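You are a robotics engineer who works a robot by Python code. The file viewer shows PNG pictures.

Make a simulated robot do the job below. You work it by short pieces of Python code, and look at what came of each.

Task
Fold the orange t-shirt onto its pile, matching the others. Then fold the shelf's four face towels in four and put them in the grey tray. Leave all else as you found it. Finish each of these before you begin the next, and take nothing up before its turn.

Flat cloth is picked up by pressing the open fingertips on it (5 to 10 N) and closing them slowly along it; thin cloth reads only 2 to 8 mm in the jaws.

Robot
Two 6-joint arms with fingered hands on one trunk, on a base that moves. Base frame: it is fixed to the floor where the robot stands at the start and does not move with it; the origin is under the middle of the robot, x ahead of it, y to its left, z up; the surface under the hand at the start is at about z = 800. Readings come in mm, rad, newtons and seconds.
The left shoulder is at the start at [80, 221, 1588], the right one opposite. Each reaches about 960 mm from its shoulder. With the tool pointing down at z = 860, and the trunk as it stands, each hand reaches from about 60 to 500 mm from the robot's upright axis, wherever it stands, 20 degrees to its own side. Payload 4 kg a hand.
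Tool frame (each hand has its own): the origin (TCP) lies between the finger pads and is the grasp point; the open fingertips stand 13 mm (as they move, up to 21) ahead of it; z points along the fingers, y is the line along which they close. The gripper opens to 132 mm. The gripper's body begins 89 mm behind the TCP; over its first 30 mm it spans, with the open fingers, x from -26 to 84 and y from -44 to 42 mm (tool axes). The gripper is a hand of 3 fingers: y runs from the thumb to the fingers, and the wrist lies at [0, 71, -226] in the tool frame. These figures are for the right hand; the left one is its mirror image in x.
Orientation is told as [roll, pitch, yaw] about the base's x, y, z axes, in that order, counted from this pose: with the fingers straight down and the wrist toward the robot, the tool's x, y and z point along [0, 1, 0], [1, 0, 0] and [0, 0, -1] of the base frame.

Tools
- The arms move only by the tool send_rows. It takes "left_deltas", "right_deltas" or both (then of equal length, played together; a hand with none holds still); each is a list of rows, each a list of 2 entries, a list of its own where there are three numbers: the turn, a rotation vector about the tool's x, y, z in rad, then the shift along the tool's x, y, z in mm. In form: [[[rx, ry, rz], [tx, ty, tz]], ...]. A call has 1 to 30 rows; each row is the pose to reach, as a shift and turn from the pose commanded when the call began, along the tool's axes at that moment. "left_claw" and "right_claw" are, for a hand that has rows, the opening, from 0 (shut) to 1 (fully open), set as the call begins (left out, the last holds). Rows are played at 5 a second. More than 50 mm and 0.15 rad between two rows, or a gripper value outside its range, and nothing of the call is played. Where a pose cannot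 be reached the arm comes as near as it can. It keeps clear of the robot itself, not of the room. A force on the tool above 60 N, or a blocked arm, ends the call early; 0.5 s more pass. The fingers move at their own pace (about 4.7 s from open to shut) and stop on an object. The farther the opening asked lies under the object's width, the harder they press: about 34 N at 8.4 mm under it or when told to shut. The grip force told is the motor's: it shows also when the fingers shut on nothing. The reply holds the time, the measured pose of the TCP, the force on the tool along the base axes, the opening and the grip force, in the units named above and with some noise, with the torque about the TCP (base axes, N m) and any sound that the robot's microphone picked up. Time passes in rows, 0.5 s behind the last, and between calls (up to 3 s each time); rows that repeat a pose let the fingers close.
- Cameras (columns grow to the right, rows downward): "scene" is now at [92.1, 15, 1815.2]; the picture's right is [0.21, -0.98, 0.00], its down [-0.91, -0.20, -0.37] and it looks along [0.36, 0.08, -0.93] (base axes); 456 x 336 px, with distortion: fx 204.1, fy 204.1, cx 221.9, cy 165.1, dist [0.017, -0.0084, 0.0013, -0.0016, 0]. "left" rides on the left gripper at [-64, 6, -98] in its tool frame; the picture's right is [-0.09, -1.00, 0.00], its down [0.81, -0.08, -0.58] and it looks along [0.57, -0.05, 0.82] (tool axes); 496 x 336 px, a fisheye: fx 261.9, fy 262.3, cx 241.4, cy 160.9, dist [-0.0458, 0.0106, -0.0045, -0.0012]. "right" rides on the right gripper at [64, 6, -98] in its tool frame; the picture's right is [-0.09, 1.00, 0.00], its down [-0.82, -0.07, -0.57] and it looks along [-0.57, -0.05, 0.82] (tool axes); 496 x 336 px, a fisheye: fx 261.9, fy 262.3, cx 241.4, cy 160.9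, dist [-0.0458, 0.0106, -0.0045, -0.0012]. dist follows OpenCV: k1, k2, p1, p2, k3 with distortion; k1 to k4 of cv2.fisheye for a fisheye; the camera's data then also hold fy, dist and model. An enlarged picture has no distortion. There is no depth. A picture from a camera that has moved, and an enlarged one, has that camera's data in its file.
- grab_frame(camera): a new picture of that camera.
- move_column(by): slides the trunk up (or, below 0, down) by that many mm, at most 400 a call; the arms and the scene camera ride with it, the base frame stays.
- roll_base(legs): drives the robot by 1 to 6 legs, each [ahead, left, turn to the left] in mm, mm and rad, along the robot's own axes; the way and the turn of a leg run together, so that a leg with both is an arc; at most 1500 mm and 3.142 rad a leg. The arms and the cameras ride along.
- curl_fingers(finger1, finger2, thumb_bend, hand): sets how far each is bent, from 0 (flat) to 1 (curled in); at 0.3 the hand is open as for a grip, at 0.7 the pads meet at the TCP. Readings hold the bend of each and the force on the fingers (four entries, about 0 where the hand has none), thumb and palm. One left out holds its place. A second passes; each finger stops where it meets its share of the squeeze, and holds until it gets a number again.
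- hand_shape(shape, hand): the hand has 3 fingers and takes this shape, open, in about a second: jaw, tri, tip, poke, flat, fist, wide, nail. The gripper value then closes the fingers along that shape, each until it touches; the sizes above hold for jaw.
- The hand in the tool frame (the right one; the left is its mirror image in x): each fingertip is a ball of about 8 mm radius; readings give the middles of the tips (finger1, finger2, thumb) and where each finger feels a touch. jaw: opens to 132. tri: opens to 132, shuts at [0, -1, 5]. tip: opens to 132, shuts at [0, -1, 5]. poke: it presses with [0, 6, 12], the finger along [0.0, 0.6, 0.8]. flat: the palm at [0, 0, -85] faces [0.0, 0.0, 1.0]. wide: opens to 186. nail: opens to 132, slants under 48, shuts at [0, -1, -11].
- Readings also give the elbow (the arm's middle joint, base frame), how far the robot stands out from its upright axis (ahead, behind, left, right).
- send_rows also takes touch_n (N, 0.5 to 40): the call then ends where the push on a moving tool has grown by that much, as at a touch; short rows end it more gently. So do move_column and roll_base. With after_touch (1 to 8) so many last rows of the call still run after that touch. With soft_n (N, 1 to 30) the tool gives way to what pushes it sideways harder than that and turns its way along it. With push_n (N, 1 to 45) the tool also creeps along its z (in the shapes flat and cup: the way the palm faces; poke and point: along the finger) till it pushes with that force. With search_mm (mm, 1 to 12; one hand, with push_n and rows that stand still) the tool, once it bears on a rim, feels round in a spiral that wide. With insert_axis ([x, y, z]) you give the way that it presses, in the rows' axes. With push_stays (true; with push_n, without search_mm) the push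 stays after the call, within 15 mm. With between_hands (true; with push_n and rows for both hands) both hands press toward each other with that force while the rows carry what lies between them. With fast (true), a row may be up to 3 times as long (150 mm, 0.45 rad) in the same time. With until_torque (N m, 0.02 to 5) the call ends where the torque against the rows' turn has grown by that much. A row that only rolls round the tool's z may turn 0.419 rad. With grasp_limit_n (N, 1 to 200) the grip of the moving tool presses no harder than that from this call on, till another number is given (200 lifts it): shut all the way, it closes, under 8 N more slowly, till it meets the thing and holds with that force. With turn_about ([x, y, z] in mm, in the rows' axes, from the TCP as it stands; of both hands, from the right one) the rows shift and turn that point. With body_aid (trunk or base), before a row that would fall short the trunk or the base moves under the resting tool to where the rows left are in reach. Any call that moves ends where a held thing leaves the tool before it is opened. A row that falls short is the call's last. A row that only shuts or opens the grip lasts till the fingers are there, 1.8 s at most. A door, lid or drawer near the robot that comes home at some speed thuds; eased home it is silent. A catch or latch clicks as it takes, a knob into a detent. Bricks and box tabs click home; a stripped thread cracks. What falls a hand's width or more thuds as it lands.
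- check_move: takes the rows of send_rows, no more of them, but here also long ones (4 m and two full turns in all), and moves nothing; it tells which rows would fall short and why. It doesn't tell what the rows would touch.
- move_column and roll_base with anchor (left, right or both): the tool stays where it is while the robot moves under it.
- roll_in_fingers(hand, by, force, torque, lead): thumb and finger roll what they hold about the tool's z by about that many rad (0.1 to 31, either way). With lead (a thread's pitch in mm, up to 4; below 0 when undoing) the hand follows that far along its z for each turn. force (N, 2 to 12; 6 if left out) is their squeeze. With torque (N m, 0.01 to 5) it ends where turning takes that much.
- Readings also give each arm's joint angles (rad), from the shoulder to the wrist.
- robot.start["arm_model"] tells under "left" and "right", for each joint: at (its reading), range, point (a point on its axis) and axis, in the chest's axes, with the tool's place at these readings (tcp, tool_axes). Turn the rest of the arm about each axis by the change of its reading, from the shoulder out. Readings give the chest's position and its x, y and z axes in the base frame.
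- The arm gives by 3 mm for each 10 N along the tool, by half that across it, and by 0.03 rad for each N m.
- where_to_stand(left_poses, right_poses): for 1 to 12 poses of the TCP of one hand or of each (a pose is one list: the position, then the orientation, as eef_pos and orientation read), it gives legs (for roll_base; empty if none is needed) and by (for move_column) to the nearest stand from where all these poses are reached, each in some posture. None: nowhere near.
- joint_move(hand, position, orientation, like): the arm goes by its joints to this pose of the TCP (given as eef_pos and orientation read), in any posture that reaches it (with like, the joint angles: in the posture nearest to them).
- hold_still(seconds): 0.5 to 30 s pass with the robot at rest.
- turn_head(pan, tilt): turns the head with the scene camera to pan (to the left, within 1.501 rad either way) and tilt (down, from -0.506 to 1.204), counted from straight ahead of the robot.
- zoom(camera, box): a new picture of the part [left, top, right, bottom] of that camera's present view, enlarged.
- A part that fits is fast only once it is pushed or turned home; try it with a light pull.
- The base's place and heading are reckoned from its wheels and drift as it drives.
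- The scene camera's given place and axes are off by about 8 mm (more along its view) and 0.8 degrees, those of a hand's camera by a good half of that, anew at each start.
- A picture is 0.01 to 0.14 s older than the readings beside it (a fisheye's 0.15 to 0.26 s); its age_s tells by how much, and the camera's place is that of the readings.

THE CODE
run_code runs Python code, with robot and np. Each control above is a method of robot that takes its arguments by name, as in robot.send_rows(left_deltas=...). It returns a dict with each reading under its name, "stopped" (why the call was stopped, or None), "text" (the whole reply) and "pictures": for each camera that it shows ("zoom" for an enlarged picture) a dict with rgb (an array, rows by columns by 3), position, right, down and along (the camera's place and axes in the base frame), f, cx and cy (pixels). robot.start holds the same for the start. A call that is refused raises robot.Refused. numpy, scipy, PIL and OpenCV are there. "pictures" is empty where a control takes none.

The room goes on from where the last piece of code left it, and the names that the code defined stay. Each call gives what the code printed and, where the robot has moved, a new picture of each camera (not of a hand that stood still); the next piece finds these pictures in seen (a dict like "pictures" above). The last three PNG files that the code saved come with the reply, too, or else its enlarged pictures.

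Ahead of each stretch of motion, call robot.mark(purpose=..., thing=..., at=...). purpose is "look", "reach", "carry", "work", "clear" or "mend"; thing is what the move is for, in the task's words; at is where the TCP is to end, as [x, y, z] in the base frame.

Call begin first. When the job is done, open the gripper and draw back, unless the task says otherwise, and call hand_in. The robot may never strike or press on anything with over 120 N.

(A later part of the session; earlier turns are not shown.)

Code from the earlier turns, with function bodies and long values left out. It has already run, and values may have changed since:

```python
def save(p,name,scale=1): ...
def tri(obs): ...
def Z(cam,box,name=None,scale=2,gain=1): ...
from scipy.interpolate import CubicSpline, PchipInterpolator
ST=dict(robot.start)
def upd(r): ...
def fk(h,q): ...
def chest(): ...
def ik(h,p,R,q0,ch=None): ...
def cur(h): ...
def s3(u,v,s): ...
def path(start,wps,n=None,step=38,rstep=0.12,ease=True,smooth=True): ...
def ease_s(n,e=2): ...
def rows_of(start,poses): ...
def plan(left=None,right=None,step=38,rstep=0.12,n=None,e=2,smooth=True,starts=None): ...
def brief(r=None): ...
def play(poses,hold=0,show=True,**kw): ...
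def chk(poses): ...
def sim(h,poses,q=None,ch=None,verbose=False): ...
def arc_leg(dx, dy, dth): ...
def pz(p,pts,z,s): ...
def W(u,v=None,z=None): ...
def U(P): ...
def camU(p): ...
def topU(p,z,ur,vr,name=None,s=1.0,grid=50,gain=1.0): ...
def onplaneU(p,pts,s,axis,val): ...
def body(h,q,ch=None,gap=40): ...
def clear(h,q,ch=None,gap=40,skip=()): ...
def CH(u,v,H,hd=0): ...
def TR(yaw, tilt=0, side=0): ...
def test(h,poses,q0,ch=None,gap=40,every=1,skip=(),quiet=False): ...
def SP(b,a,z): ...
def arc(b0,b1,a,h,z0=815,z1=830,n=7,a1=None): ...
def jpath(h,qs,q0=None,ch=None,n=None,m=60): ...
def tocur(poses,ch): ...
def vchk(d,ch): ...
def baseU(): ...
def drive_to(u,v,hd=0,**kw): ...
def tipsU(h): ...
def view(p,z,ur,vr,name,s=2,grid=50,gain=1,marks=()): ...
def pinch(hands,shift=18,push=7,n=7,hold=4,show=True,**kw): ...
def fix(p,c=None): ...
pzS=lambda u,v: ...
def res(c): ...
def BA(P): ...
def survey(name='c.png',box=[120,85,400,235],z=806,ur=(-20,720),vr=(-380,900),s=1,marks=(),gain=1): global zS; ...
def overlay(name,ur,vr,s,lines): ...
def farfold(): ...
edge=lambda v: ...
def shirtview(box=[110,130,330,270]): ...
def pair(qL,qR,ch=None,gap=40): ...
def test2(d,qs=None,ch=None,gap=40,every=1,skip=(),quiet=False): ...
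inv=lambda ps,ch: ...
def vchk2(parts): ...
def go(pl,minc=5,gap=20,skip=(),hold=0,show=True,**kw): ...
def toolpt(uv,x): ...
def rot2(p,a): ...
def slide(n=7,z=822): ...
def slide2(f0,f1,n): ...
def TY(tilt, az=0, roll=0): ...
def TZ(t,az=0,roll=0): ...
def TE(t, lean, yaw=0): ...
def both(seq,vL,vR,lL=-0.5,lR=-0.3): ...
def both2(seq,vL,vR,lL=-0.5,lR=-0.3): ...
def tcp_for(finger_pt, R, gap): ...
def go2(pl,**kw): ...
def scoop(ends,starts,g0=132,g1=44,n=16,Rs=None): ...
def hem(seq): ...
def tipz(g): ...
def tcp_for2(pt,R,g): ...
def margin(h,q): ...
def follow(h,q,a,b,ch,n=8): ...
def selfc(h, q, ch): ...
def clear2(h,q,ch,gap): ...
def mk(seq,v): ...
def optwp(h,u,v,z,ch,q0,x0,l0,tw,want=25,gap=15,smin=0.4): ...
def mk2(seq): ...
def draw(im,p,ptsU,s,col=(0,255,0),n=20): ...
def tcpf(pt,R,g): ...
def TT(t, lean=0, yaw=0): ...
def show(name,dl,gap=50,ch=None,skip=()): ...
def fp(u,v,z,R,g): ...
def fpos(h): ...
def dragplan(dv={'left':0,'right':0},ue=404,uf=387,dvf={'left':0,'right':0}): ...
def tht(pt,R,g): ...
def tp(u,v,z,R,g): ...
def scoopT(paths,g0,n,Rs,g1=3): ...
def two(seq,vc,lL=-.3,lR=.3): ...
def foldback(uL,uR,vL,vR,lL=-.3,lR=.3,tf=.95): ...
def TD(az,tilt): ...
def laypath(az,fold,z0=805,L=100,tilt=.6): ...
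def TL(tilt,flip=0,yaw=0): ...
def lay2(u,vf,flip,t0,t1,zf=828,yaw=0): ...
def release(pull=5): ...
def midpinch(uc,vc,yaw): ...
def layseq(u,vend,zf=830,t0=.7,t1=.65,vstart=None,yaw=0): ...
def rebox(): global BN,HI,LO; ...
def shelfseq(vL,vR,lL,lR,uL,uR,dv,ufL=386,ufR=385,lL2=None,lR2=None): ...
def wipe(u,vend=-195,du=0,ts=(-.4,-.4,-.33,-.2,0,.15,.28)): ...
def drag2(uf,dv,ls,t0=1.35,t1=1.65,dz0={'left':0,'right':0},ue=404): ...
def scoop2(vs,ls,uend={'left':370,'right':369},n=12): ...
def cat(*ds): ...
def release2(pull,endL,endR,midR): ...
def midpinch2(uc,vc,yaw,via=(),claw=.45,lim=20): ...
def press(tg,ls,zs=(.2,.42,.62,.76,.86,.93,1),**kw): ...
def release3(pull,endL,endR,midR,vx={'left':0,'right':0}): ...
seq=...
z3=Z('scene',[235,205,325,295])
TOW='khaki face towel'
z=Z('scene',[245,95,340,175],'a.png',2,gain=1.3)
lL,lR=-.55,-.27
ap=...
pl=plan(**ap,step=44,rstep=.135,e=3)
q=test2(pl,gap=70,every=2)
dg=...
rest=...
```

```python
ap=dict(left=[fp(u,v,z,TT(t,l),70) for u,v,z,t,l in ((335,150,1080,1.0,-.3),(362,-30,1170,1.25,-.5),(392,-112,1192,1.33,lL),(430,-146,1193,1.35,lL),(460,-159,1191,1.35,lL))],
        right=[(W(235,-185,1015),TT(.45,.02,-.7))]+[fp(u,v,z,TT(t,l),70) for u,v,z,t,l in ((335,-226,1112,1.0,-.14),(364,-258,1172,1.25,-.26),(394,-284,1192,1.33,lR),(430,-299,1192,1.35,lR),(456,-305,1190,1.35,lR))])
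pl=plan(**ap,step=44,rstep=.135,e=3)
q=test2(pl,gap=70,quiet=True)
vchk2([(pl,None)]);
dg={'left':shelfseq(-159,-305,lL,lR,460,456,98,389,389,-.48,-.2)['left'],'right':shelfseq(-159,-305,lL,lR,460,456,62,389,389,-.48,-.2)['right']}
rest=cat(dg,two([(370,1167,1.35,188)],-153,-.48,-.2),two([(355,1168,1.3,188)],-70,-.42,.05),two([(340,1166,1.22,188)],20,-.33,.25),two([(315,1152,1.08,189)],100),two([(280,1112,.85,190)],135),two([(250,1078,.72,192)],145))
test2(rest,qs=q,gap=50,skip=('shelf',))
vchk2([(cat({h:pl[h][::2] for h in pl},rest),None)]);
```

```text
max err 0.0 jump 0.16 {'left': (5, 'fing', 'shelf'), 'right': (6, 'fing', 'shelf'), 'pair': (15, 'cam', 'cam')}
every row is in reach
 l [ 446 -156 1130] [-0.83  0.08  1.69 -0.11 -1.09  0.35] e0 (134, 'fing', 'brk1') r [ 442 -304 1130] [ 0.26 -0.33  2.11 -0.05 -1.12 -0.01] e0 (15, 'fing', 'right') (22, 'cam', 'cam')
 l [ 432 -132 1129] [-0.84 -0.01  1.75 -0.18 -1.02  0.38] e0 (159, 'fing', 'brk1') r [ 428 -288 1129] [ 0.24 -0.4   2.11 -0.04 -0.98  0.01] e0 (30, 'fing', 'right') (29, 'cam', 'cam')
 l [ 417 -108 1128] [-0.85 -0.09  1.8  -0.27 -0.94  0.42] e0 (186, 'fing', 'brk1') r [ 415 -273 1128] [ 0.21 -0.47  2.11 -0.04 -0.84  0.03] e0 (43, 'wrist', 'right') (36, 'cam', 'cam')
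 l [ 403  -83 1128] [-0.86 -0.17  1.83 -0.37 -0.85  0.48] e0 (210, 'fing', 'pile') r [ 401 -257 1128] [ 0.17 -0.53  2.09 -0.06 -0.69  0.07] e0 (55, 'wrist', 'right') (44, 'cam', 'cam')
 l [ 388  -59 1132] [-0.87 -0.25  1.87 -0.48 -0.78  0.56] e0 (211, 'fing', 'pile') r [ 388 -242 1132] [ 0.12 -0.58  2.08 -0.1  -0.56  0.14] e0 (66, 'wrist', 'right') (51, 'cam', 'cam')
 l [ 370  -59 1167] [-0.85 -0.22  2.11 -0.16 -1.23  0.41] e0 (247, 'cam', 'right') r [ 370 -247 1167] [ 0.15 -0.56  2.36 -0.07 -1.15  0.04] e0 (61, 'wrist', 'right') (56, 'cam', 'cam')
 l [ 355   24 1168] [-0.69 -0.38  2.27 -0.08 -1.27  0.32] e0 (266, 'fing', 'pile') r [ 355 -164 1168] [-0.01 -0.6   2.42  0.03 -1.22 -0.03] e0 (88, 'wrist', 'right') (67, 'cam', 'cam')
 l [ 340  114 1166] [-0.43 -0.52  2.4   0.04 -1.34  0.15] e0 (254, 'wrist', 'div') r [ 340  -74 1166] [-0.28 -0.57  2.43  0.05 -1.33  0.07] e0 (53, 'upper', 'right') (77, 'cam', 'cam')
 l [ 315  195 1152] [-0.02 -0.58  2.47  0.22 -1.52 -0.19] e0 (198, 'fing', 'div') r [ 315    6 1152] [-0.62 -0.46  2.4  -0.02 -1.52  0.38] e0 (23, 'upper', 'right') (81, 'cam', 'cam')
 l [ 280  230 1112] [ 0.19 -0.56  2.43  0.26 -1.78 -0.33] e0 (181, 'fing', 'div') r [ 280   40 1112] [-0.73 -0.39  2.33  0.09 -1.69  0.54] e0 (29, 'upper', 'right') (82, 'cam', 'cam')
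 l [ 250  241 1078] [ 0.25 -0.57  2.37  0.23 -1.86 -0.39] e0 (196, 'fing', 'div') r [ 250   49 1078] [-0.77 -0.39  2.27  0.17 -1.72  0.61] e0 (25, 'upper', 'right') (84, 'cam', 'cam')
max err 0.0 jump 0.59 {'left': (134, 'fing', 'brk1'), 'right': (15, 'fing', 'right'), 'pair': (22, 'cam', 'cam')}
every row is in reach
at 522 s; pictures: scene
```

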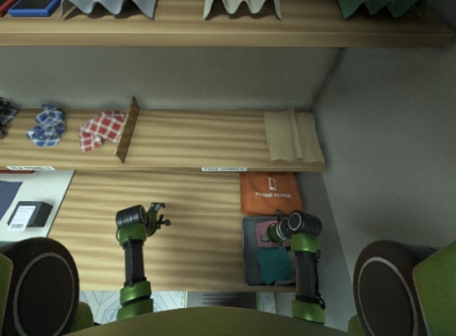

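```python
robot.mark(purpose='reach',thing=TOW,at=list(pl['right'][-1][0]))
r=go(pl,gap=70,minc=2,right_claw=.53,left_claw=.53,show=False)
print(tipsU('left').round(),tipsU('right').round(),ST['left_wrist_force'],ST['right_wrist_force'])
z=Z('scene',[245,128,335,194],'c.png',2,gain=1.3)
```

```text
rows 21 clear (5, 'fing', 'shelf', 'left', 20) ikerr 0.0 reach True
[[ 456. -169. 1192.]
 [ 468. -149. 1189.]
 [ 441. -159. 1106.]] [[ 460. -293. 1188.]
 [ 454. -316. 1189.]
 [ 437. -304. 1104.]] [-0.4, 1.0, -0.2] [-3.0, -1.5, 0.3]
at 528 s; pictures: scene, right, left, c.png
```

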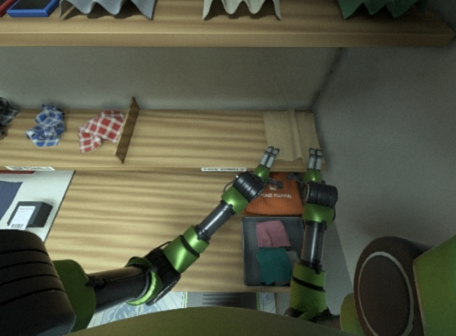

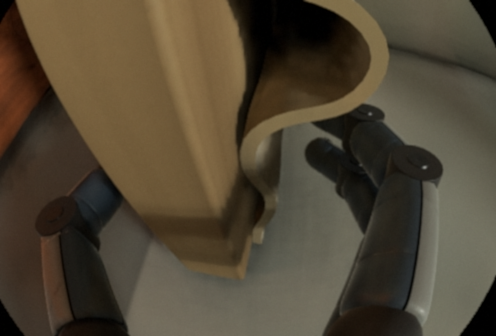

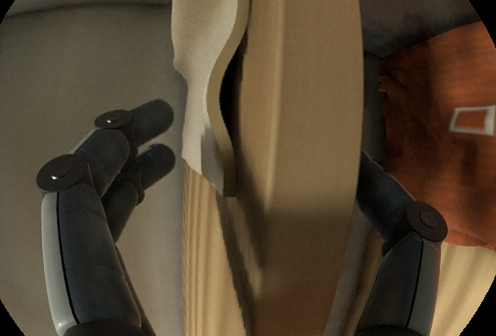

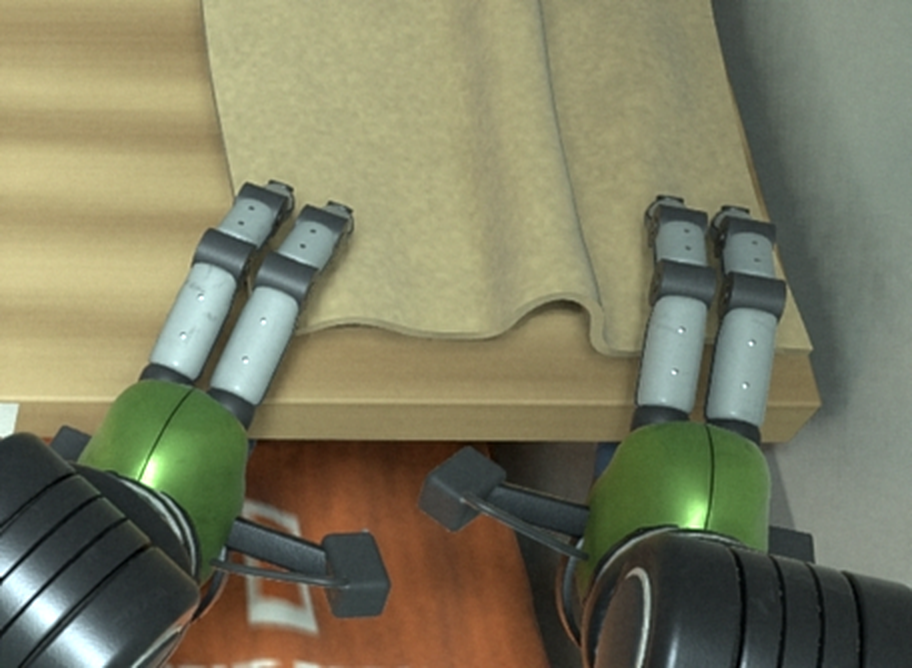

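```python
press({'left':(460,-159),'right':(456,-306)},{'left':lL,'right':lR})
```

```text
rows 7 clear (14, 'fing', 'right', 'right', 3) ikerr 0.0 reach True
left pos [402.5, -247.9, 1128.9] ori [-0.552, -1.356, -0.217] F [0.0, 0.0, 3.6] gap 71.3 grip 0.0 q [-0.838, 0.075, 0.0, 1.695, -0.113, -1.082, 0.349]
right pos [366.5, -391.5, 1128.7] ori [-0.291, -1.356, -0.196] F [-2.4, -2.5, 4.0] gap 71.3 grip 0.0 q [0.269, -0.34, 0.0, 2.112, -0.054, -1.103, -0.014]
t 530.0 base [-74.8, 62.5, -0.211] chest [-68.9, 59.9, 1580.0] stopped: stopped in row 7 (left hand): the force on the tool changed by as much as was asked; the commanded pose now lies on the row's line, as far along as the tool got
[ 460.2 -159.3 1171.6] [ 455.7 -305.7 1170.9] [0.0, 0.0, 3.6] [-2.4, -2.5, 4.0] 71.3 71.3
at 530 s; pictures: scene, right, left
```

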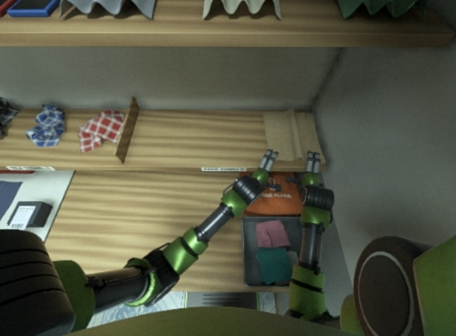

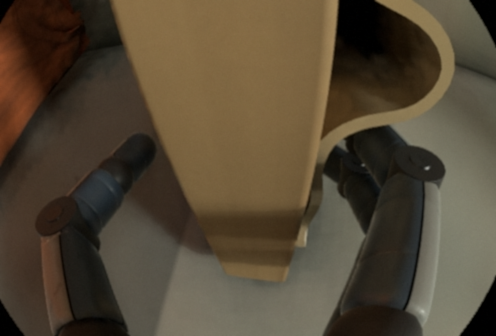

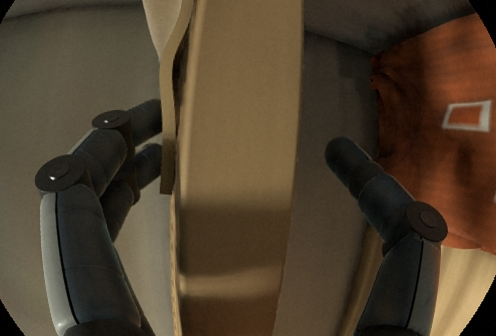

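```python
pl=drag2({'left':387,'right':387},{'left':98,'right':62},{'left':(lL,-.48),'right':(lR,-.2)})
robot.mark(purpose='work',thing=TOW,at=list(pl['right'][-1][0]))
r=go(pl,gap=70,minc=3,skip=('shelf',),show=False)
print(tipsU('left').round(),tipsU('right').round(),ST['left_wrist_force'],ST['right_wrist_force'])
z=Z('scene',[225,120,335,200],'c.png',2,gain=1.3)
view(fix(z),1140,(330,470),(-330,10),'b.png',s=3,grid=25,gain=1.3)
```

```text
rows 10 clear (16, 'fing', 'right', 'right', 0) ikerr 0.0 reach True
[[ 381.  -71. 1174.]
 [ 393.  -50. 1174.]
 [ 392.  -61. 1087.]] [[ 389. -231. 1173.]
 [ 384. -255. 1172.]
 [ 393. -243. 1086.]] [-0.3, 0.8, 0.1] [-3.7, -1.6, 0.0]
at 534 s; pictures: scene, right, left, c.png, b.png
```

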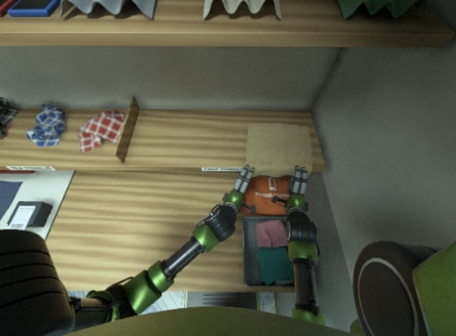

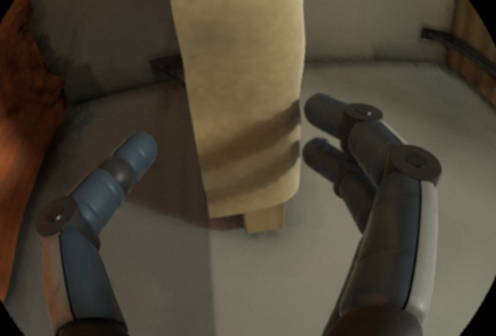

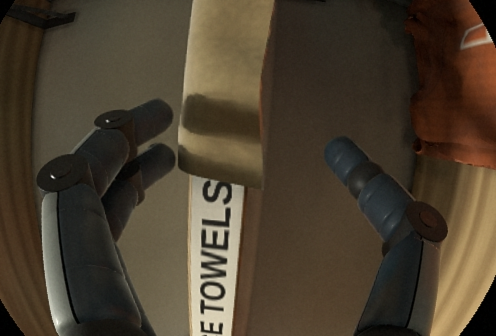

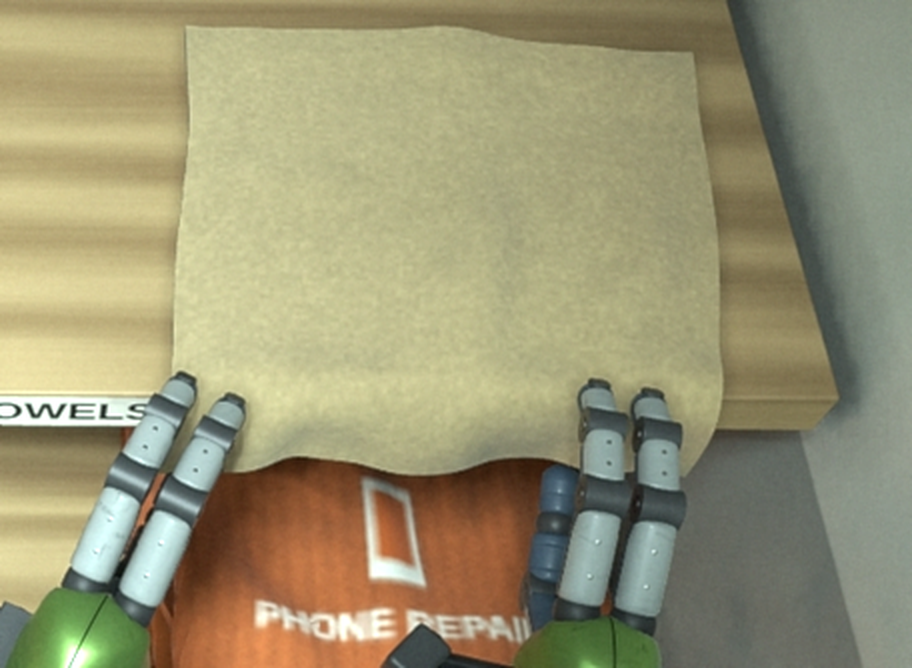

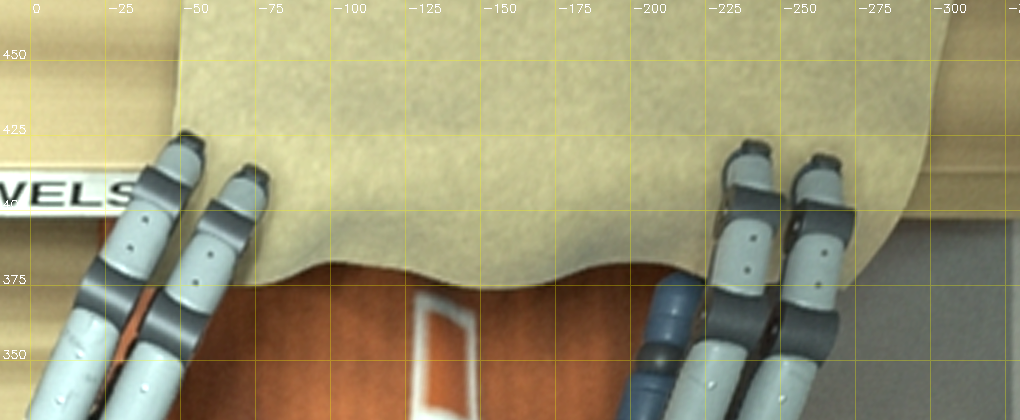

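```python
zf=fix(z)
X,e=tri([(zf,s3(685,478,2)),(seen['right'],(209,216))]); print('R corner',U(X).round(),np.round(e,1))
for uu in (380,388,396):
    print(uu,'R',onplaneU(seen['right'],[(209,216),(203,180),(197,150),(190,110),(182,60)],1,0,uu).round()[:,1:].tolist())
    print(uu,'S',onplaneU(zf,[(685,478),(630,470),(575,466),(520,459)],2,0,uu).round()[:,1:].tolist())
for uu in (376,384,392):
    print(uu,'L',onplaneU(seen['left'],[(262,188),(262,150),(261,100),(266,50)],1,0,uu).round()[:,1:].tolist())
    print(uu,'S',onplaneU(zf,[(228,472),(260,470),(300,457)],2,0,uu).round()[:,1:].tolist())
```

```text
R corner [ 387. -289. 1106.] [3.1 3.1]
380 R [[-284.0, 1107.0], [-252.0, 1110.0], [-233.0, 1112.0], [-213.0, 1113.0], [-193.0, 1115.0]]
380 S [[-278.0, 1126.0], [-251.0, 1133.0], [-225.0, 1137.0], [-199.0, 1144.0]]
388 R [[-296.0, 1105.0], [-261.0, 1108.0], [-240.0, 1110.0], [-218.0, 1111.0], [-196.0, 1113.0]]
388 S [[-286.0, 1110.0], [-258.0, 1118.0], [-231.0, 1121.0], [-204.0, 1128.0]]
396 R [[-309.0, 1102.0], [-271.0, 1106.0], [-248.0, 1108.0], [-223.0, 1110.0], [-199.0, 1112.0]]
396 S [[-293.0, 1094.0], [-264.0, 1102.0], [-237.0, 1106.0], [-210.0, 1113.0]]
376 L [[-45.0, 1120.0], [-61.0, 1122.0], [-81.0, 1124.0], [-103.0, 1124.0]]
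376 S [[-70.0, 1138.0], [-84.0, 1140.0], [-99.0, 1153.0]]
384 L [[-43.0, 1120.0], [-60.0, 1121.0], [-82.0, 1124.0], [-105.0, 1123.0]]
384 S [[-73.0, 1122.0], [-87.0, 1124.0], [-103.0, 1137.0]]
392 L [[-41.0, 1119.0], [-59.0, 1121.0], [-83.0, 1123.0], [-108.0, 1123.0]]
392 S [[-75.0, 1106.0], [-90.0, 1108.0], [-106.0, 1122.0]]
at 534 s; pictures: none, as the robot has not moved
```

```python
def scoop3(paths,vs,ls,n=12):
    pl={}
    for h in vs:
        p,R=cur(h); t0=U(p+R@np.array([0,-44,4.]))
        pts=np.array([(0,t0[0],t0[2],1.65)]+paths[h])
        f=PchipInterpolator(pts[:,0],pts[:,1:]); ps=[]
        for i in range(1,n+1):
            x=i/n; u,z,t=f(x); k=min(1,3.2*x)
            ps.append(tp(u,t0[1]+(vs[h]-t0[1])*k,z,TT(t,ls[h][0]+(ls[h][1]-ls[h][0])*k),70-67*x))
        pl[h]=ps
    return pl
pl=scoop3({'left':[(.25,397,1105,1.64),(.5,391,1121,1.56),(.75,380,1140,1.45),(1,371,1157,1.35)],
           'right':[(.1,402,1095,1.66),(.22,404,1104,1.66),(.48,393,1119,1.58),(.75,374,1140,1.46),(1,359,1157,1.35)]},
          {'left':-67,'right':-262},{'left':(-.48,-.44),'right':(-.2,-.28)})
print([ (U(p+R@np.array([0,(70-67*(i+1)/12)/2+8,5])).round()[[0,2]].tolist()) for i,(p,R) in enumerate(pl['right'])])
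robot.mark(purpose='reach',thing=TOW,at=list(pl['right'][-1][0]))
r=go2(pl,gap=40,minc=3,skip=('shelf',),left_claw=0,right_claw=0,grasp_limit_n=12,hold=2,show=False)
print(tipsU('left').round(),tipsU('right').round(),ST['left_wrist_force'],ST['right_wrist_force'],ST['left_finger_gap'],ST['right_finger_gap'],ST['left_grip_force'],ST['right_grip_force'])
z=Z('scene',[225,120,335,200],'c.png',2,gain=1.3)
```

```text
[[395.0, 1175.0], [398.0, 1176.0], [399.0, 1176.0], [398.0, 1175.0], [395.0, 1174.0], [393.0, 1174.0], [389.0, 1175.0], [384.0, 1176.0], [379.0, 1176.0], [374.0, 1177.0], [369.0, 1177.0], [364.0, 1176.0]]
rows 12 clear (51, 'cam', 'cam', 'pair', 10) ikerr 0.0 reach True
[[ 373.  -80. 1172.]
 [ 383.  -58. 1171.]
 [ 373.  -69. 1158.]] [[ 366. -252. 1167.]
 [ 360. -275. 1167.]
 [ 359. -263. 1152.]] [0.8, 0.7, -0.2] [-3.1, -1.9, 0.8] 0.0 0.0 12.0 0.1
at 538 s; pictures: scene, right, left, c.png
```

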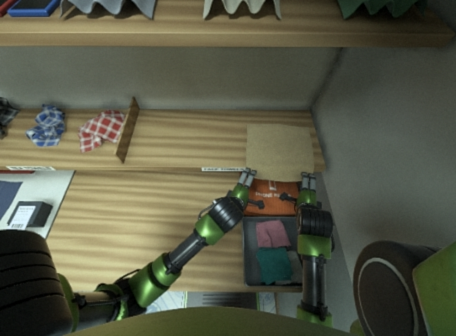

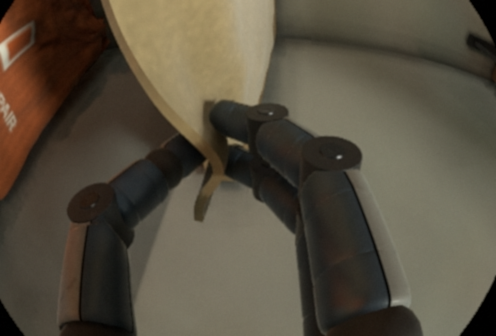

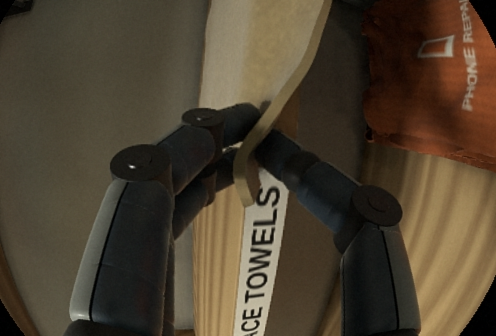

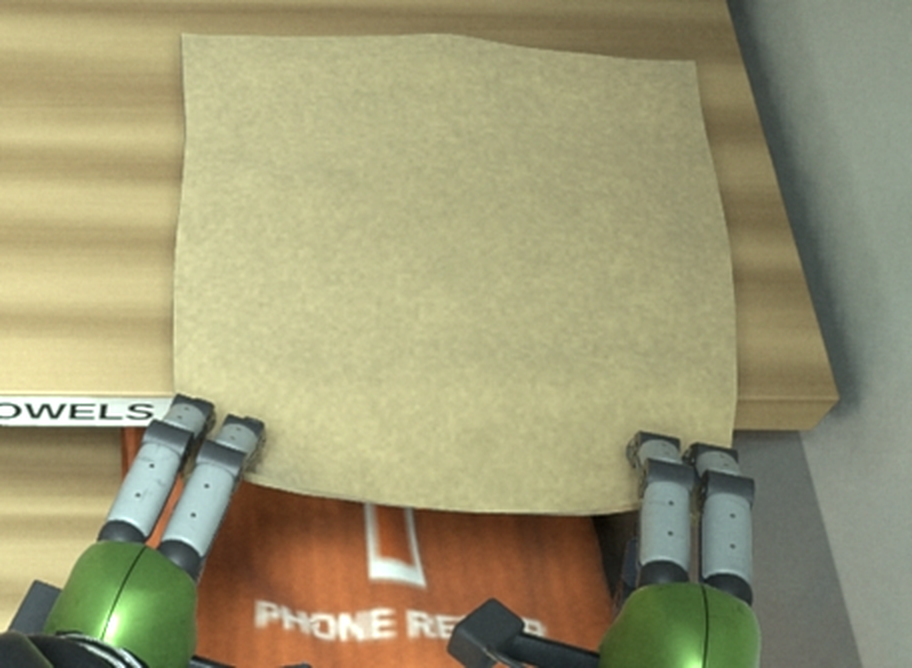

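```python
p,R=cur('right')
r=play({'right':[(p,R)]*2},right_claw=0,grasp_limit_n=12,show=False)
print(tipsU('right').round(),ST['right_finger_gap'],ST['right_grip_force'],ST['right_bend'],ST['left_grip_force'])
zr=Z('right',[130,60,310,240],'b.png',2,gain=1.4)
z=Z('scene',[285,160,325,195],'c.png',2,gain=1.3)
zl=Z('left',[170,60,350,240],'a.png',2,gain=1.2)
```

```text
[[ 367. -251. 1167.]
 [ 360. -274. 1168.]
 [ 360. -262. 1155.]] 0.0 12.1 [0.72, 0.72, 0.69] 11.8
at 538 s; pictures: scene, b.png, c.png, a.png
```

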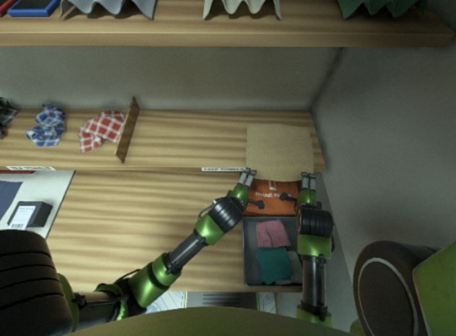

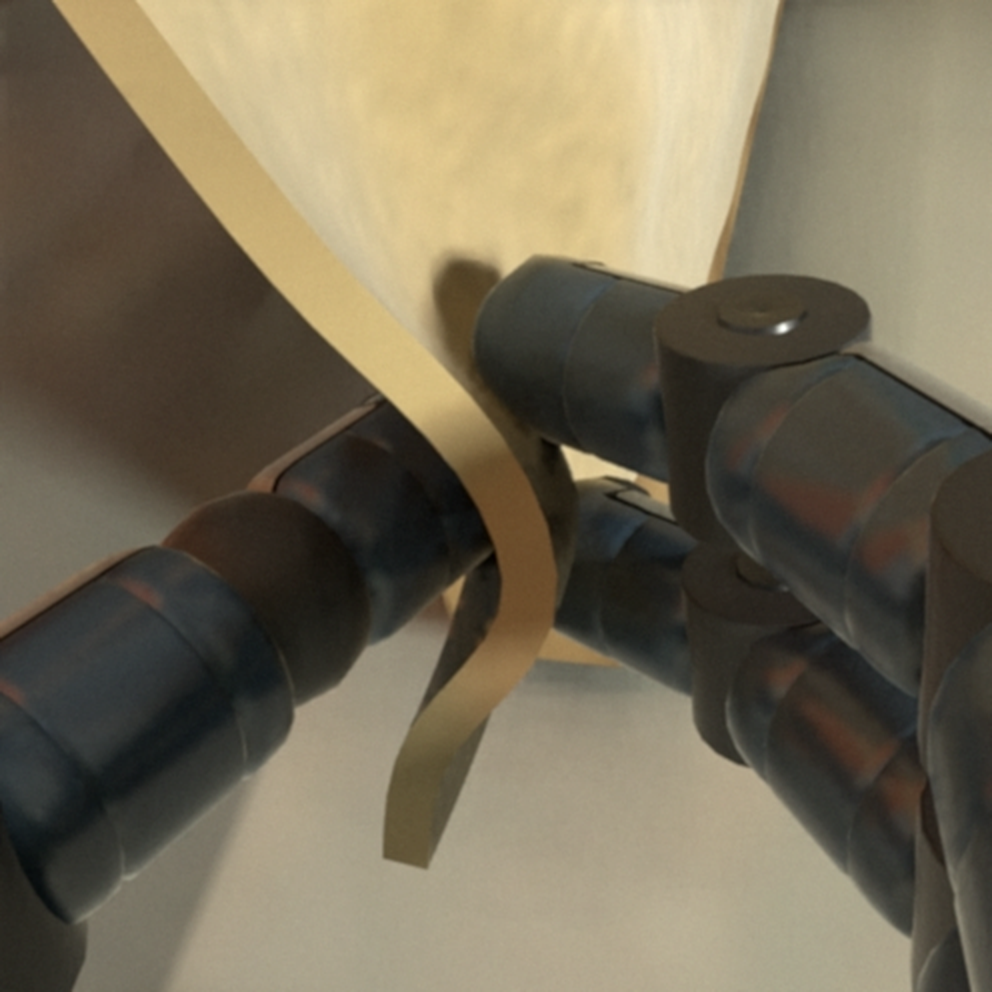

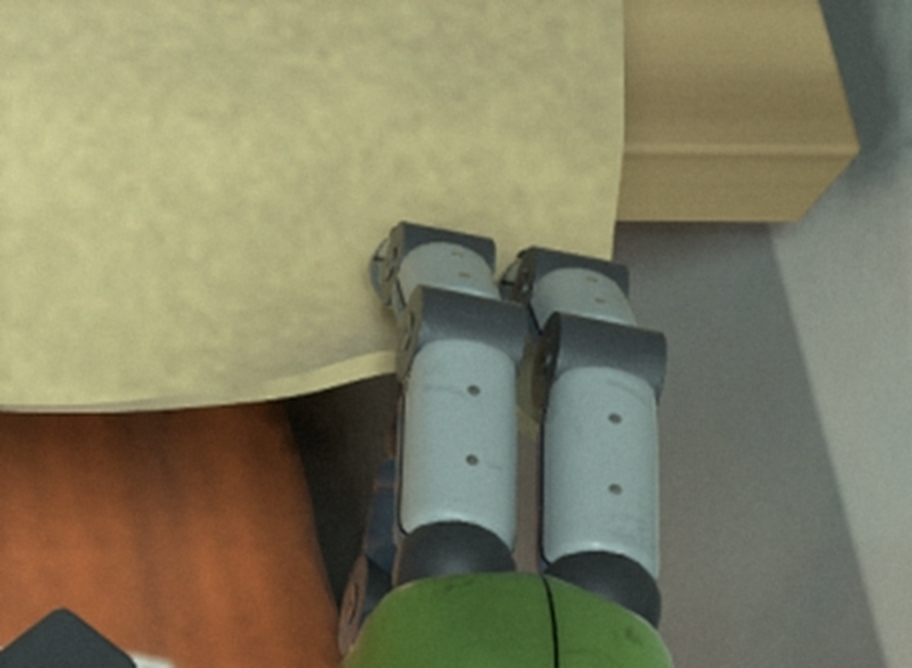

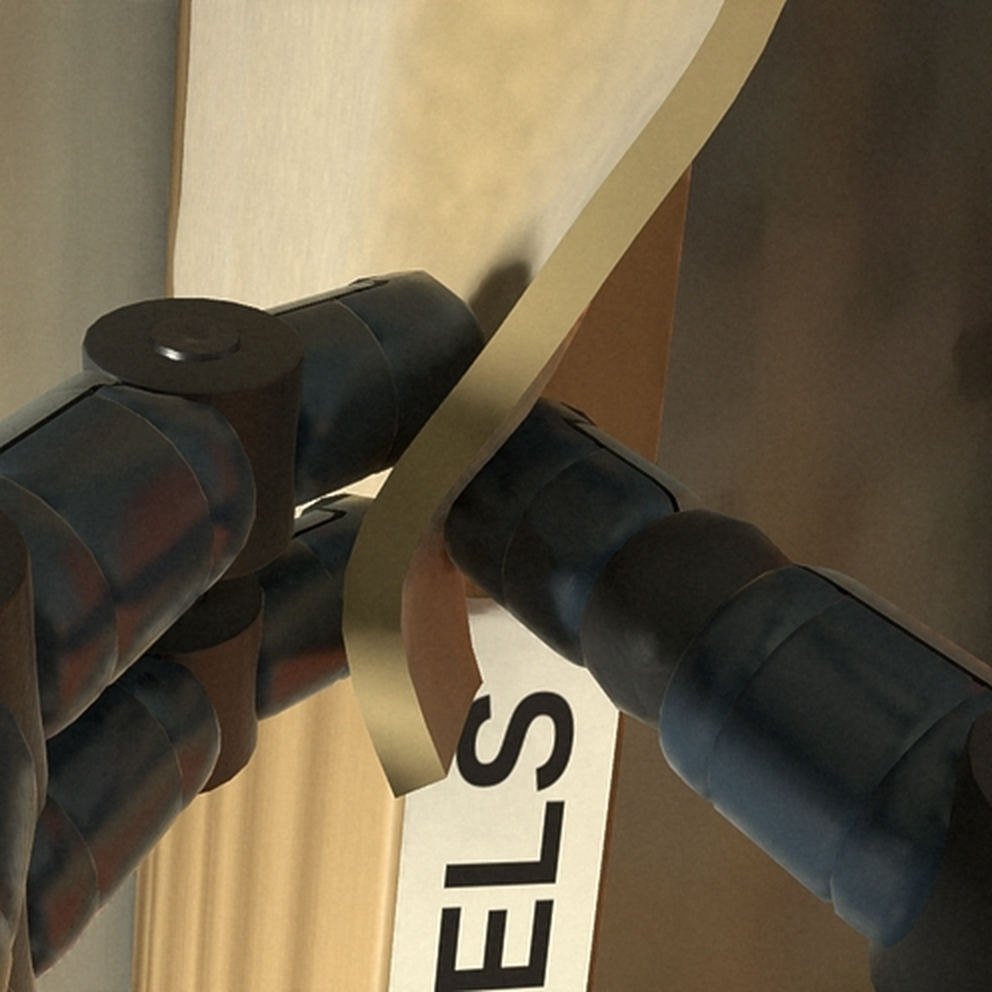

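```python
VC=135; LL,LR=-.38,.0
wp=cat(two([(352,1170,1.3,194)],-95,-.43,-.22),two([(335,1168,1.2,194)],0,-.41,-.14),two([(310,1152,1.05,194)],85,-.4,-.07),two([(276,1114,.85,195)],125,LL,LR),two([(250,1078,.72,196)],VC,LL,LR))
pl=plan(**wp,step=26,rstep=.09,e=3)
q=test2(pl,gap=5,every=3)
vchk2([(pl,None)]);
lay=two([(u,z,.72,196) for u,z in ((248,1060),(254,1046),(314,1025),(368,985),(403,919))]+[(350,870,.85,196),(310,824,.95,196)],VC,LL,LR)
test2(lay,qs=q,gap=5)
vchk2([(cat(pl,lay),None)]);
```

```text
l [ 368  -60 1168] [-0.88 -0.2   2.11 -0.22 -1.27  0.48] e0 (16, 'fing', 'shelf') r [ 358 -255 1168] [ 0.1  -0.59  2.38 -0.16 -1.16  0.16] e0 (27, 'fing', 'shelf') (51, 'cam', 'cam')
 l [ 354   -7 1170] [-0.78 -0.32  2.24 -0.13 -1.29  0.4 ] e0 (29, 'fing', 'shelf') r [ 353 -200 1170] [-0.17 -0.59  2.41 -0.28 -1.27  0.38] e0 (32, 'fing', 'shelf') (54, 'cam', 'cam')
 l [ 341   65 1169] [-0.56 -0.46  2.36  0.03 -1.33  0.2 ] e0 (40, 'fing', 'shelf') r [ 341 -128 1169] [-0.5  -0.53  2.42 -0.36 -1.49  0.6 ] e0 (25, 'upper', 'right') (56, 'cam', 'cam')
 l [ 324  138 1163] [-0.22 -0.54  2.45  0.22 -1.46 -0.09] e0 (54, 'fing', 'shelf') r [ 324  -56 1163] [-0.76 -0.42  2.39 -0.36 -1.71  0.75] e0 (20, 'upper', 'right') (59, 'cam', 'cam')
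 l [ 299  201 1141] [ 0.13 -0.55  2.45  0.33 -1.7  -0.35] e0 (78, 'fing', 'shelf') r [ 299    6 1141] [-0.89 -0.3   2.33 -0.25 -1.87  0.84] e0 (41, 'upper', 'right') (62, 'cam', 'cam')
 l [ 261  230 1094] [ 0.29 -0.55  2.38  0.3  -1.87 -0.46] e0 (120, 'fing', 'shelf') r [ 261   35 1094] [-0.93 -0.28  2.24 -0.06 -1.92  0.91] e0 (47, 'upper', 'right') (66, 'cam', 'cam')
 l [ 250  233 1078] [ 0.3  -0.55  2.35  0.29 -1.89 -0.47] e0 (135, 'fing', 'shelf') r [ 250   37 1078] [-0.94 -0.28  2.21 -0.02 -1.92  0.93] e0 (46, 'upper', 'right') (66, 'cam', 'cam')
max err 0.0 jump 0.13 {'left': (16, 'fing', 'shelf'), 'right': (17, 'upper', 'right'), 'pair': (51, 'cam', 'cam')}
every row is in reach
 l [ 248  233 1060] [ 0.3  -0.56  2.31  0.28 -1.83 -0.49] e0 (144, 'fing', 'shelf') r [ 248   37 1060] [-0.94 -0.3   2.17 -0.02 -1.86  0.94] e0 (41, 'upper', 'right') (66, 'cam', 'cam')
 l [ 254  233 1046] [ 0.29 -0.55  2.26  0.28 -1.8  -0.49] e0 (144, 'fing', 'shelf') r [ 254   37 1046] [-0.92 -0.29  2.13 -0.02 -1.82  0.92] e0 (43, 'upper', 'right') (66, 'cam', 'cam')
 l [ 314  233 1025] [ 0.22 -0.38  2.09  0.29 -1.78 -0.42] e0 (96, 'fing', 'shelf') r [ 314   37 1025] [-0.77 -0.19  1.98 -0.02 -1.77  0.77] e0 (77, 'upper', 'right') (66, 'cam', 'cam')
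 l [368 233 985] [ 0.18 -0.24  1.87  0.28 -1.69 -0.41] e0 (64, 'flange', 'shelf') r [368  37 985] [-0.66 -0.09  1.76 -0.01 -1.66  0.66] e0 (70, 'wrist', 'shelf') (66, 'cam', 'cam')
 l [403 233 919] [ 0.16 -0.12  1.57  0.28 -1.51 -0.44] e0 (31, 'wrist', 'shelf') r [403  37 919] [-0.6   0.01  1.47 -0.01 -1.46  0.61] e0 (29, 'wrist', 'shelf') (66, 'cam', 'cam')
 l [350 233 870] [ 0.21 -0.27  1.5   0.33 -1.21 -0.59] e0 (98, 'flange', 'table') r [350  37 870] [-0.75 -0.11  1.4  -0.11 -1.18  0.79] e0 (66, 'fing', 'pile') (66, 'cam', 'cam')
 l [310 233 824] [ 0.27 -0.32  1.35  0.42 -0.95 -0.79] e0 (43, 'flange', 'table') r [310  37 824] [-0.9  -0.13  1.23 -0.24 -0.95  1.03] e0 (46, 'flange', 'trayL') (66, 'cam', 'cam')
max err 0.0 jump 0.3 {'left': (31, 'wrist', 'shelf'), 'right': (29, 'wrist', 'shelf'), 'pair': (66, 'cam', 'cam')}
left hand would fall short: row 19 (row 19: the arm would meet the robot's body; short by 20.0 mm and 0.0 rad; another posture of the arm reaches the last pose; with body_aid the robot looks for a place from which the rows are in reach)
at 538 s; pictures: scene
```

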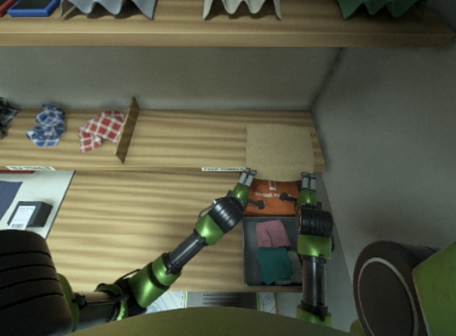

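```python
VC=136; LL,LR=-.3,.05
wp=cat(two([(352,1170,1.3,194)],-95,-.42,-.2),two([(335,1168,1.2,194)],0,-.38,-.1),two([(310,1152,1.05,194)],85,-.34,-.03),two([(276,1114,.85,195)],125,LL,LR),two([(250,1076,.72,196)],VC,LL,LR))
pl=plan(**wp,step=26,rstep=.09,e=3)
robot.mark(purpose='carry',thing=TOW,at=list(pl['right'][-1][0]))
r=go2(pl,gap=5,minc=8,show=False)
print(U(cur('left')[0]).round(),U(cur('right')[0]).round(),ST['left_grip_force'],ST['right_grip_force'])
```

```text
rows 18 clear (17, 'fing', 'shelf', 'left', 0) ikerr 0.0 reach True
[ 250.  234. 1076.] [ 250.   38. 1076.] 11.9 11.7
at 542 s; pictures: scene, right, left
```

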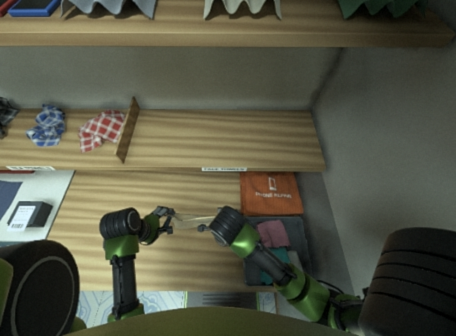

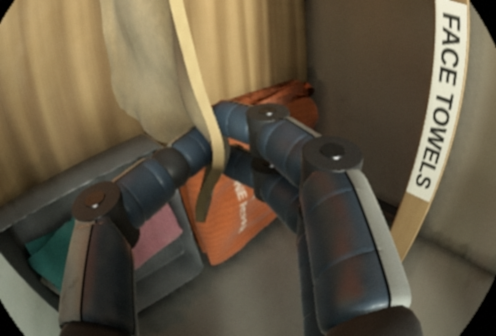

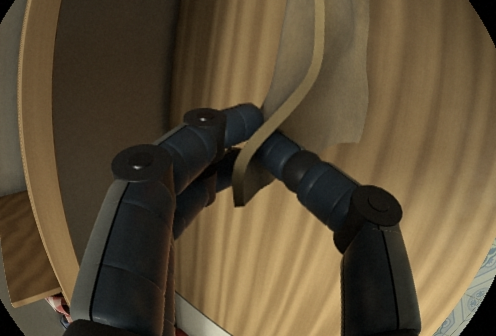

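```python
z=Z('scene',[155,185,255,260],'c.png',2,gain=1.2)
pr=robot.grab_frame(camera='right')['pictures']['right']; save(pr,'b.png',1)
pL=robot.grab_frame(camera='left')['pictures']['left']; save(pL,'a.png',1)
```

```text
at 545 s; pictures: c.png, b.png, a.png
```

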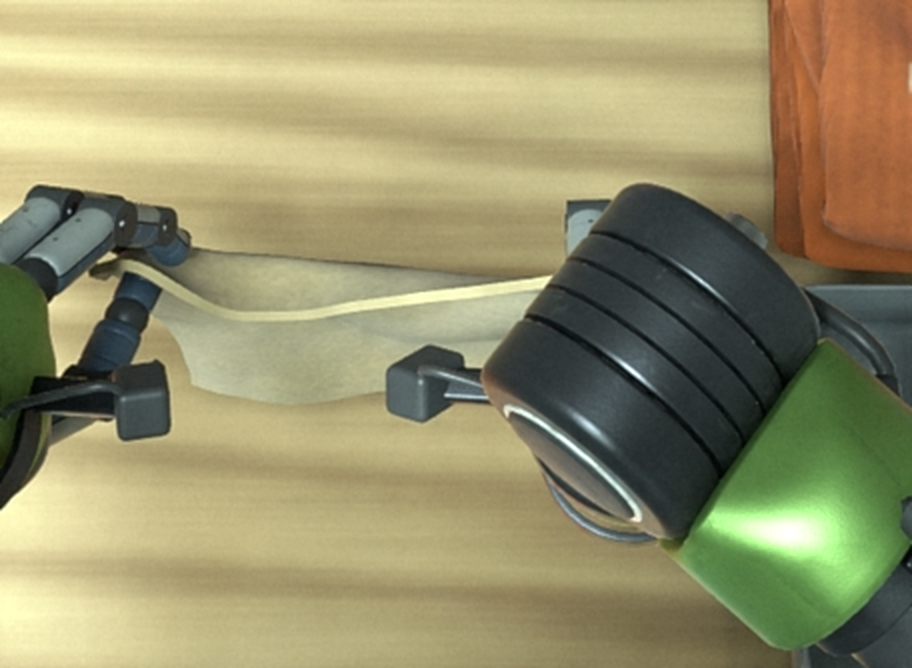

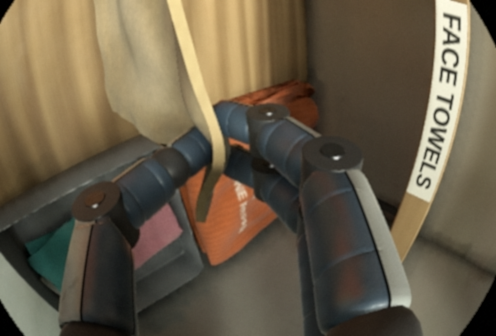

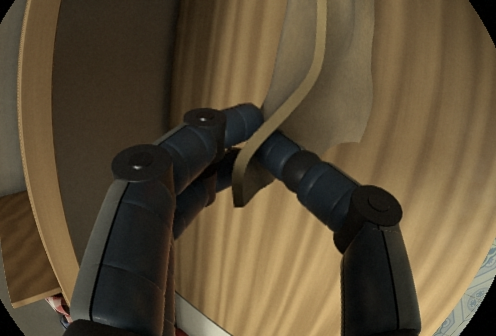

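```python
pl=two([(u,z,.72,s) for u,z,s in ((250,1071,198),(250,1060,200),(251,1050,200),(255,1045,200),(281,1036,200),(314,1024,200),(344,1007,200),(368,984,200),(385,959,200),(395,936,200),(399,923,200),(400,919,200))],VC,LL,LR)
robot.mark(purpose='work',thing=TOW,at=list(pl['right'][-1][0]))
r=go2(pl,gap=5,minc=3,show=False)
z=Z('scene',[150,160,260,250],'c.png',2)
view(fix(z),804,(200,450),(-30,320),'b.png',s=2.6,grid=25)
print(ST['left_wrist_force'],ST['right_wrist_force'])
```

```text
rows 12 clear (32, 'wrist', 'shelf', 'right', 11) ikerr 0.0 reach True
[0.0, 0.3, 0.6] [-0.5, -0.7, 0.2]
at 549 s; pictures: scene, right, left, c.png, b.png
```

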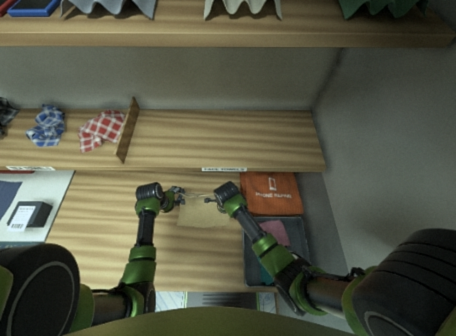

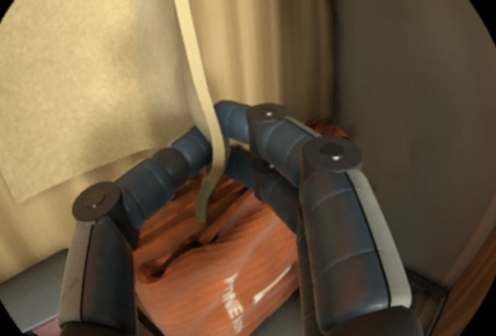

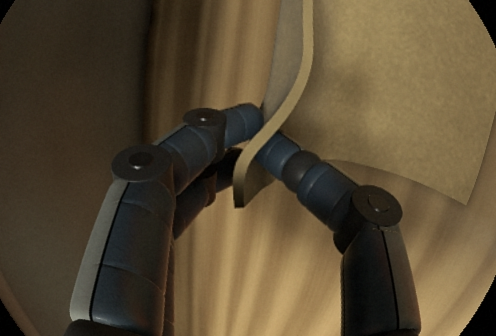

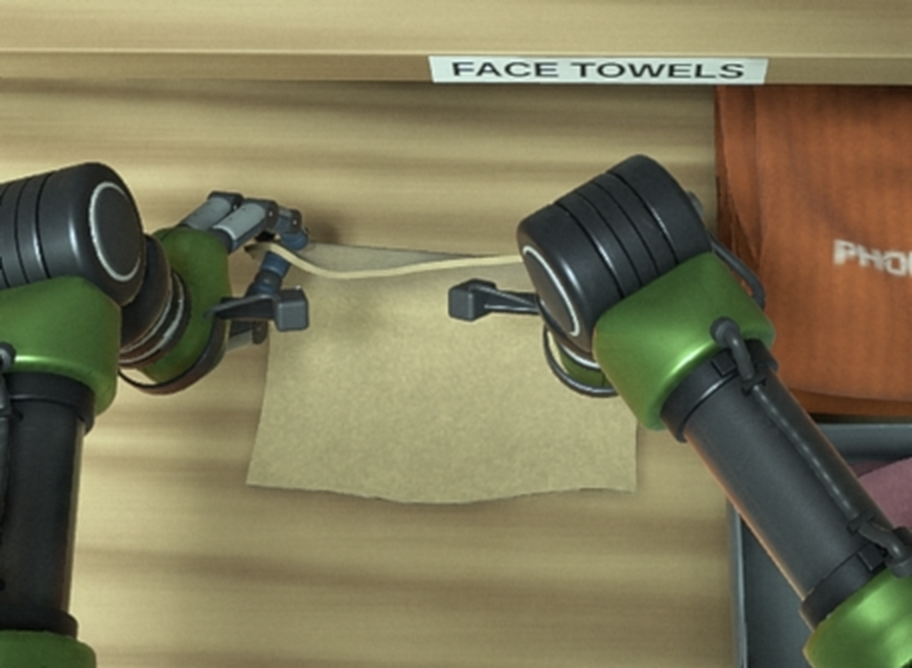

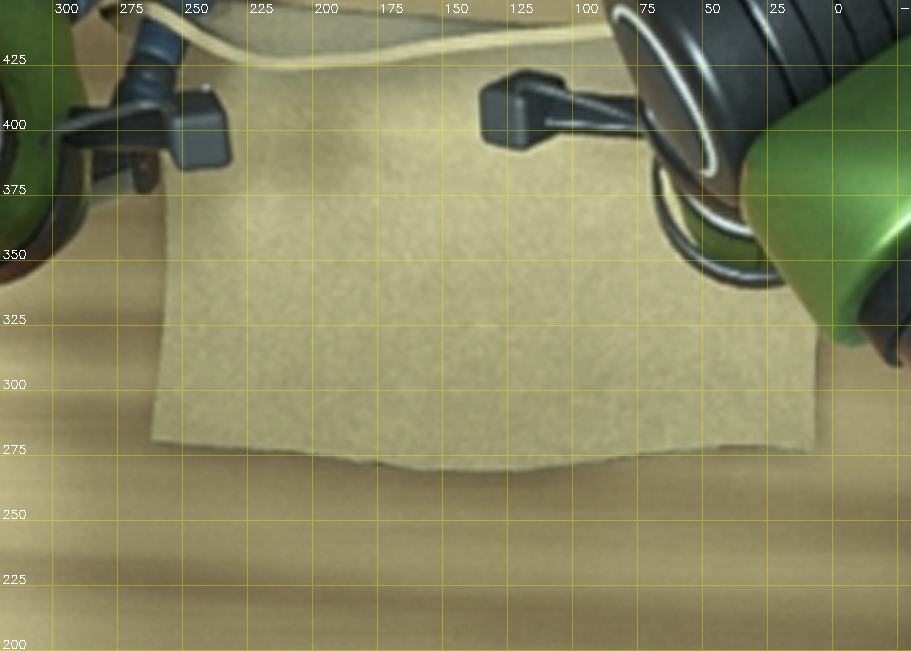

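```python
wp=foldback(289,286,238,38,lL=LL,lR=LR,tf=.9)
pl=plan(**wp,step=17,e=2)
robot.mark(purpose='work',thing=TOW,at=list(pl['right'][-1][0]))
r=go2(pl,gap=5,minc=3,show=False)
print(U(cur('left')[0]).round(),U(cur('right')[0]).round(),ST['left_wrist_force'],ST['right_wrist_force'],tipsU('left').round(),tipsU('right').round())
z=Z('scene',[160,175,250,245],'c.png',2,gain=1.2)
view(fix(z),806,(230,480),(-30,320),'b.png',s=2.6,grid=25,gain=1.2)
```

```text
rows 12 clear (37, 'wrist', 'shelf', 'right', 0) ikerr 0.0 reach True
[289. 238. 824.] [287.  38. 825.] [0.0, 0.6, 0.7] [-0.8, -1.6, 2.2] [[293. 224. 826.]
 [300. 247. 823.]
 [287. 236. 814.]] [[291.  50. 822.]
 [292.  26. 821.]
 [284.  39. 812.]]
at 552 s; pictures: scene, right, left, c.png, b.png
```

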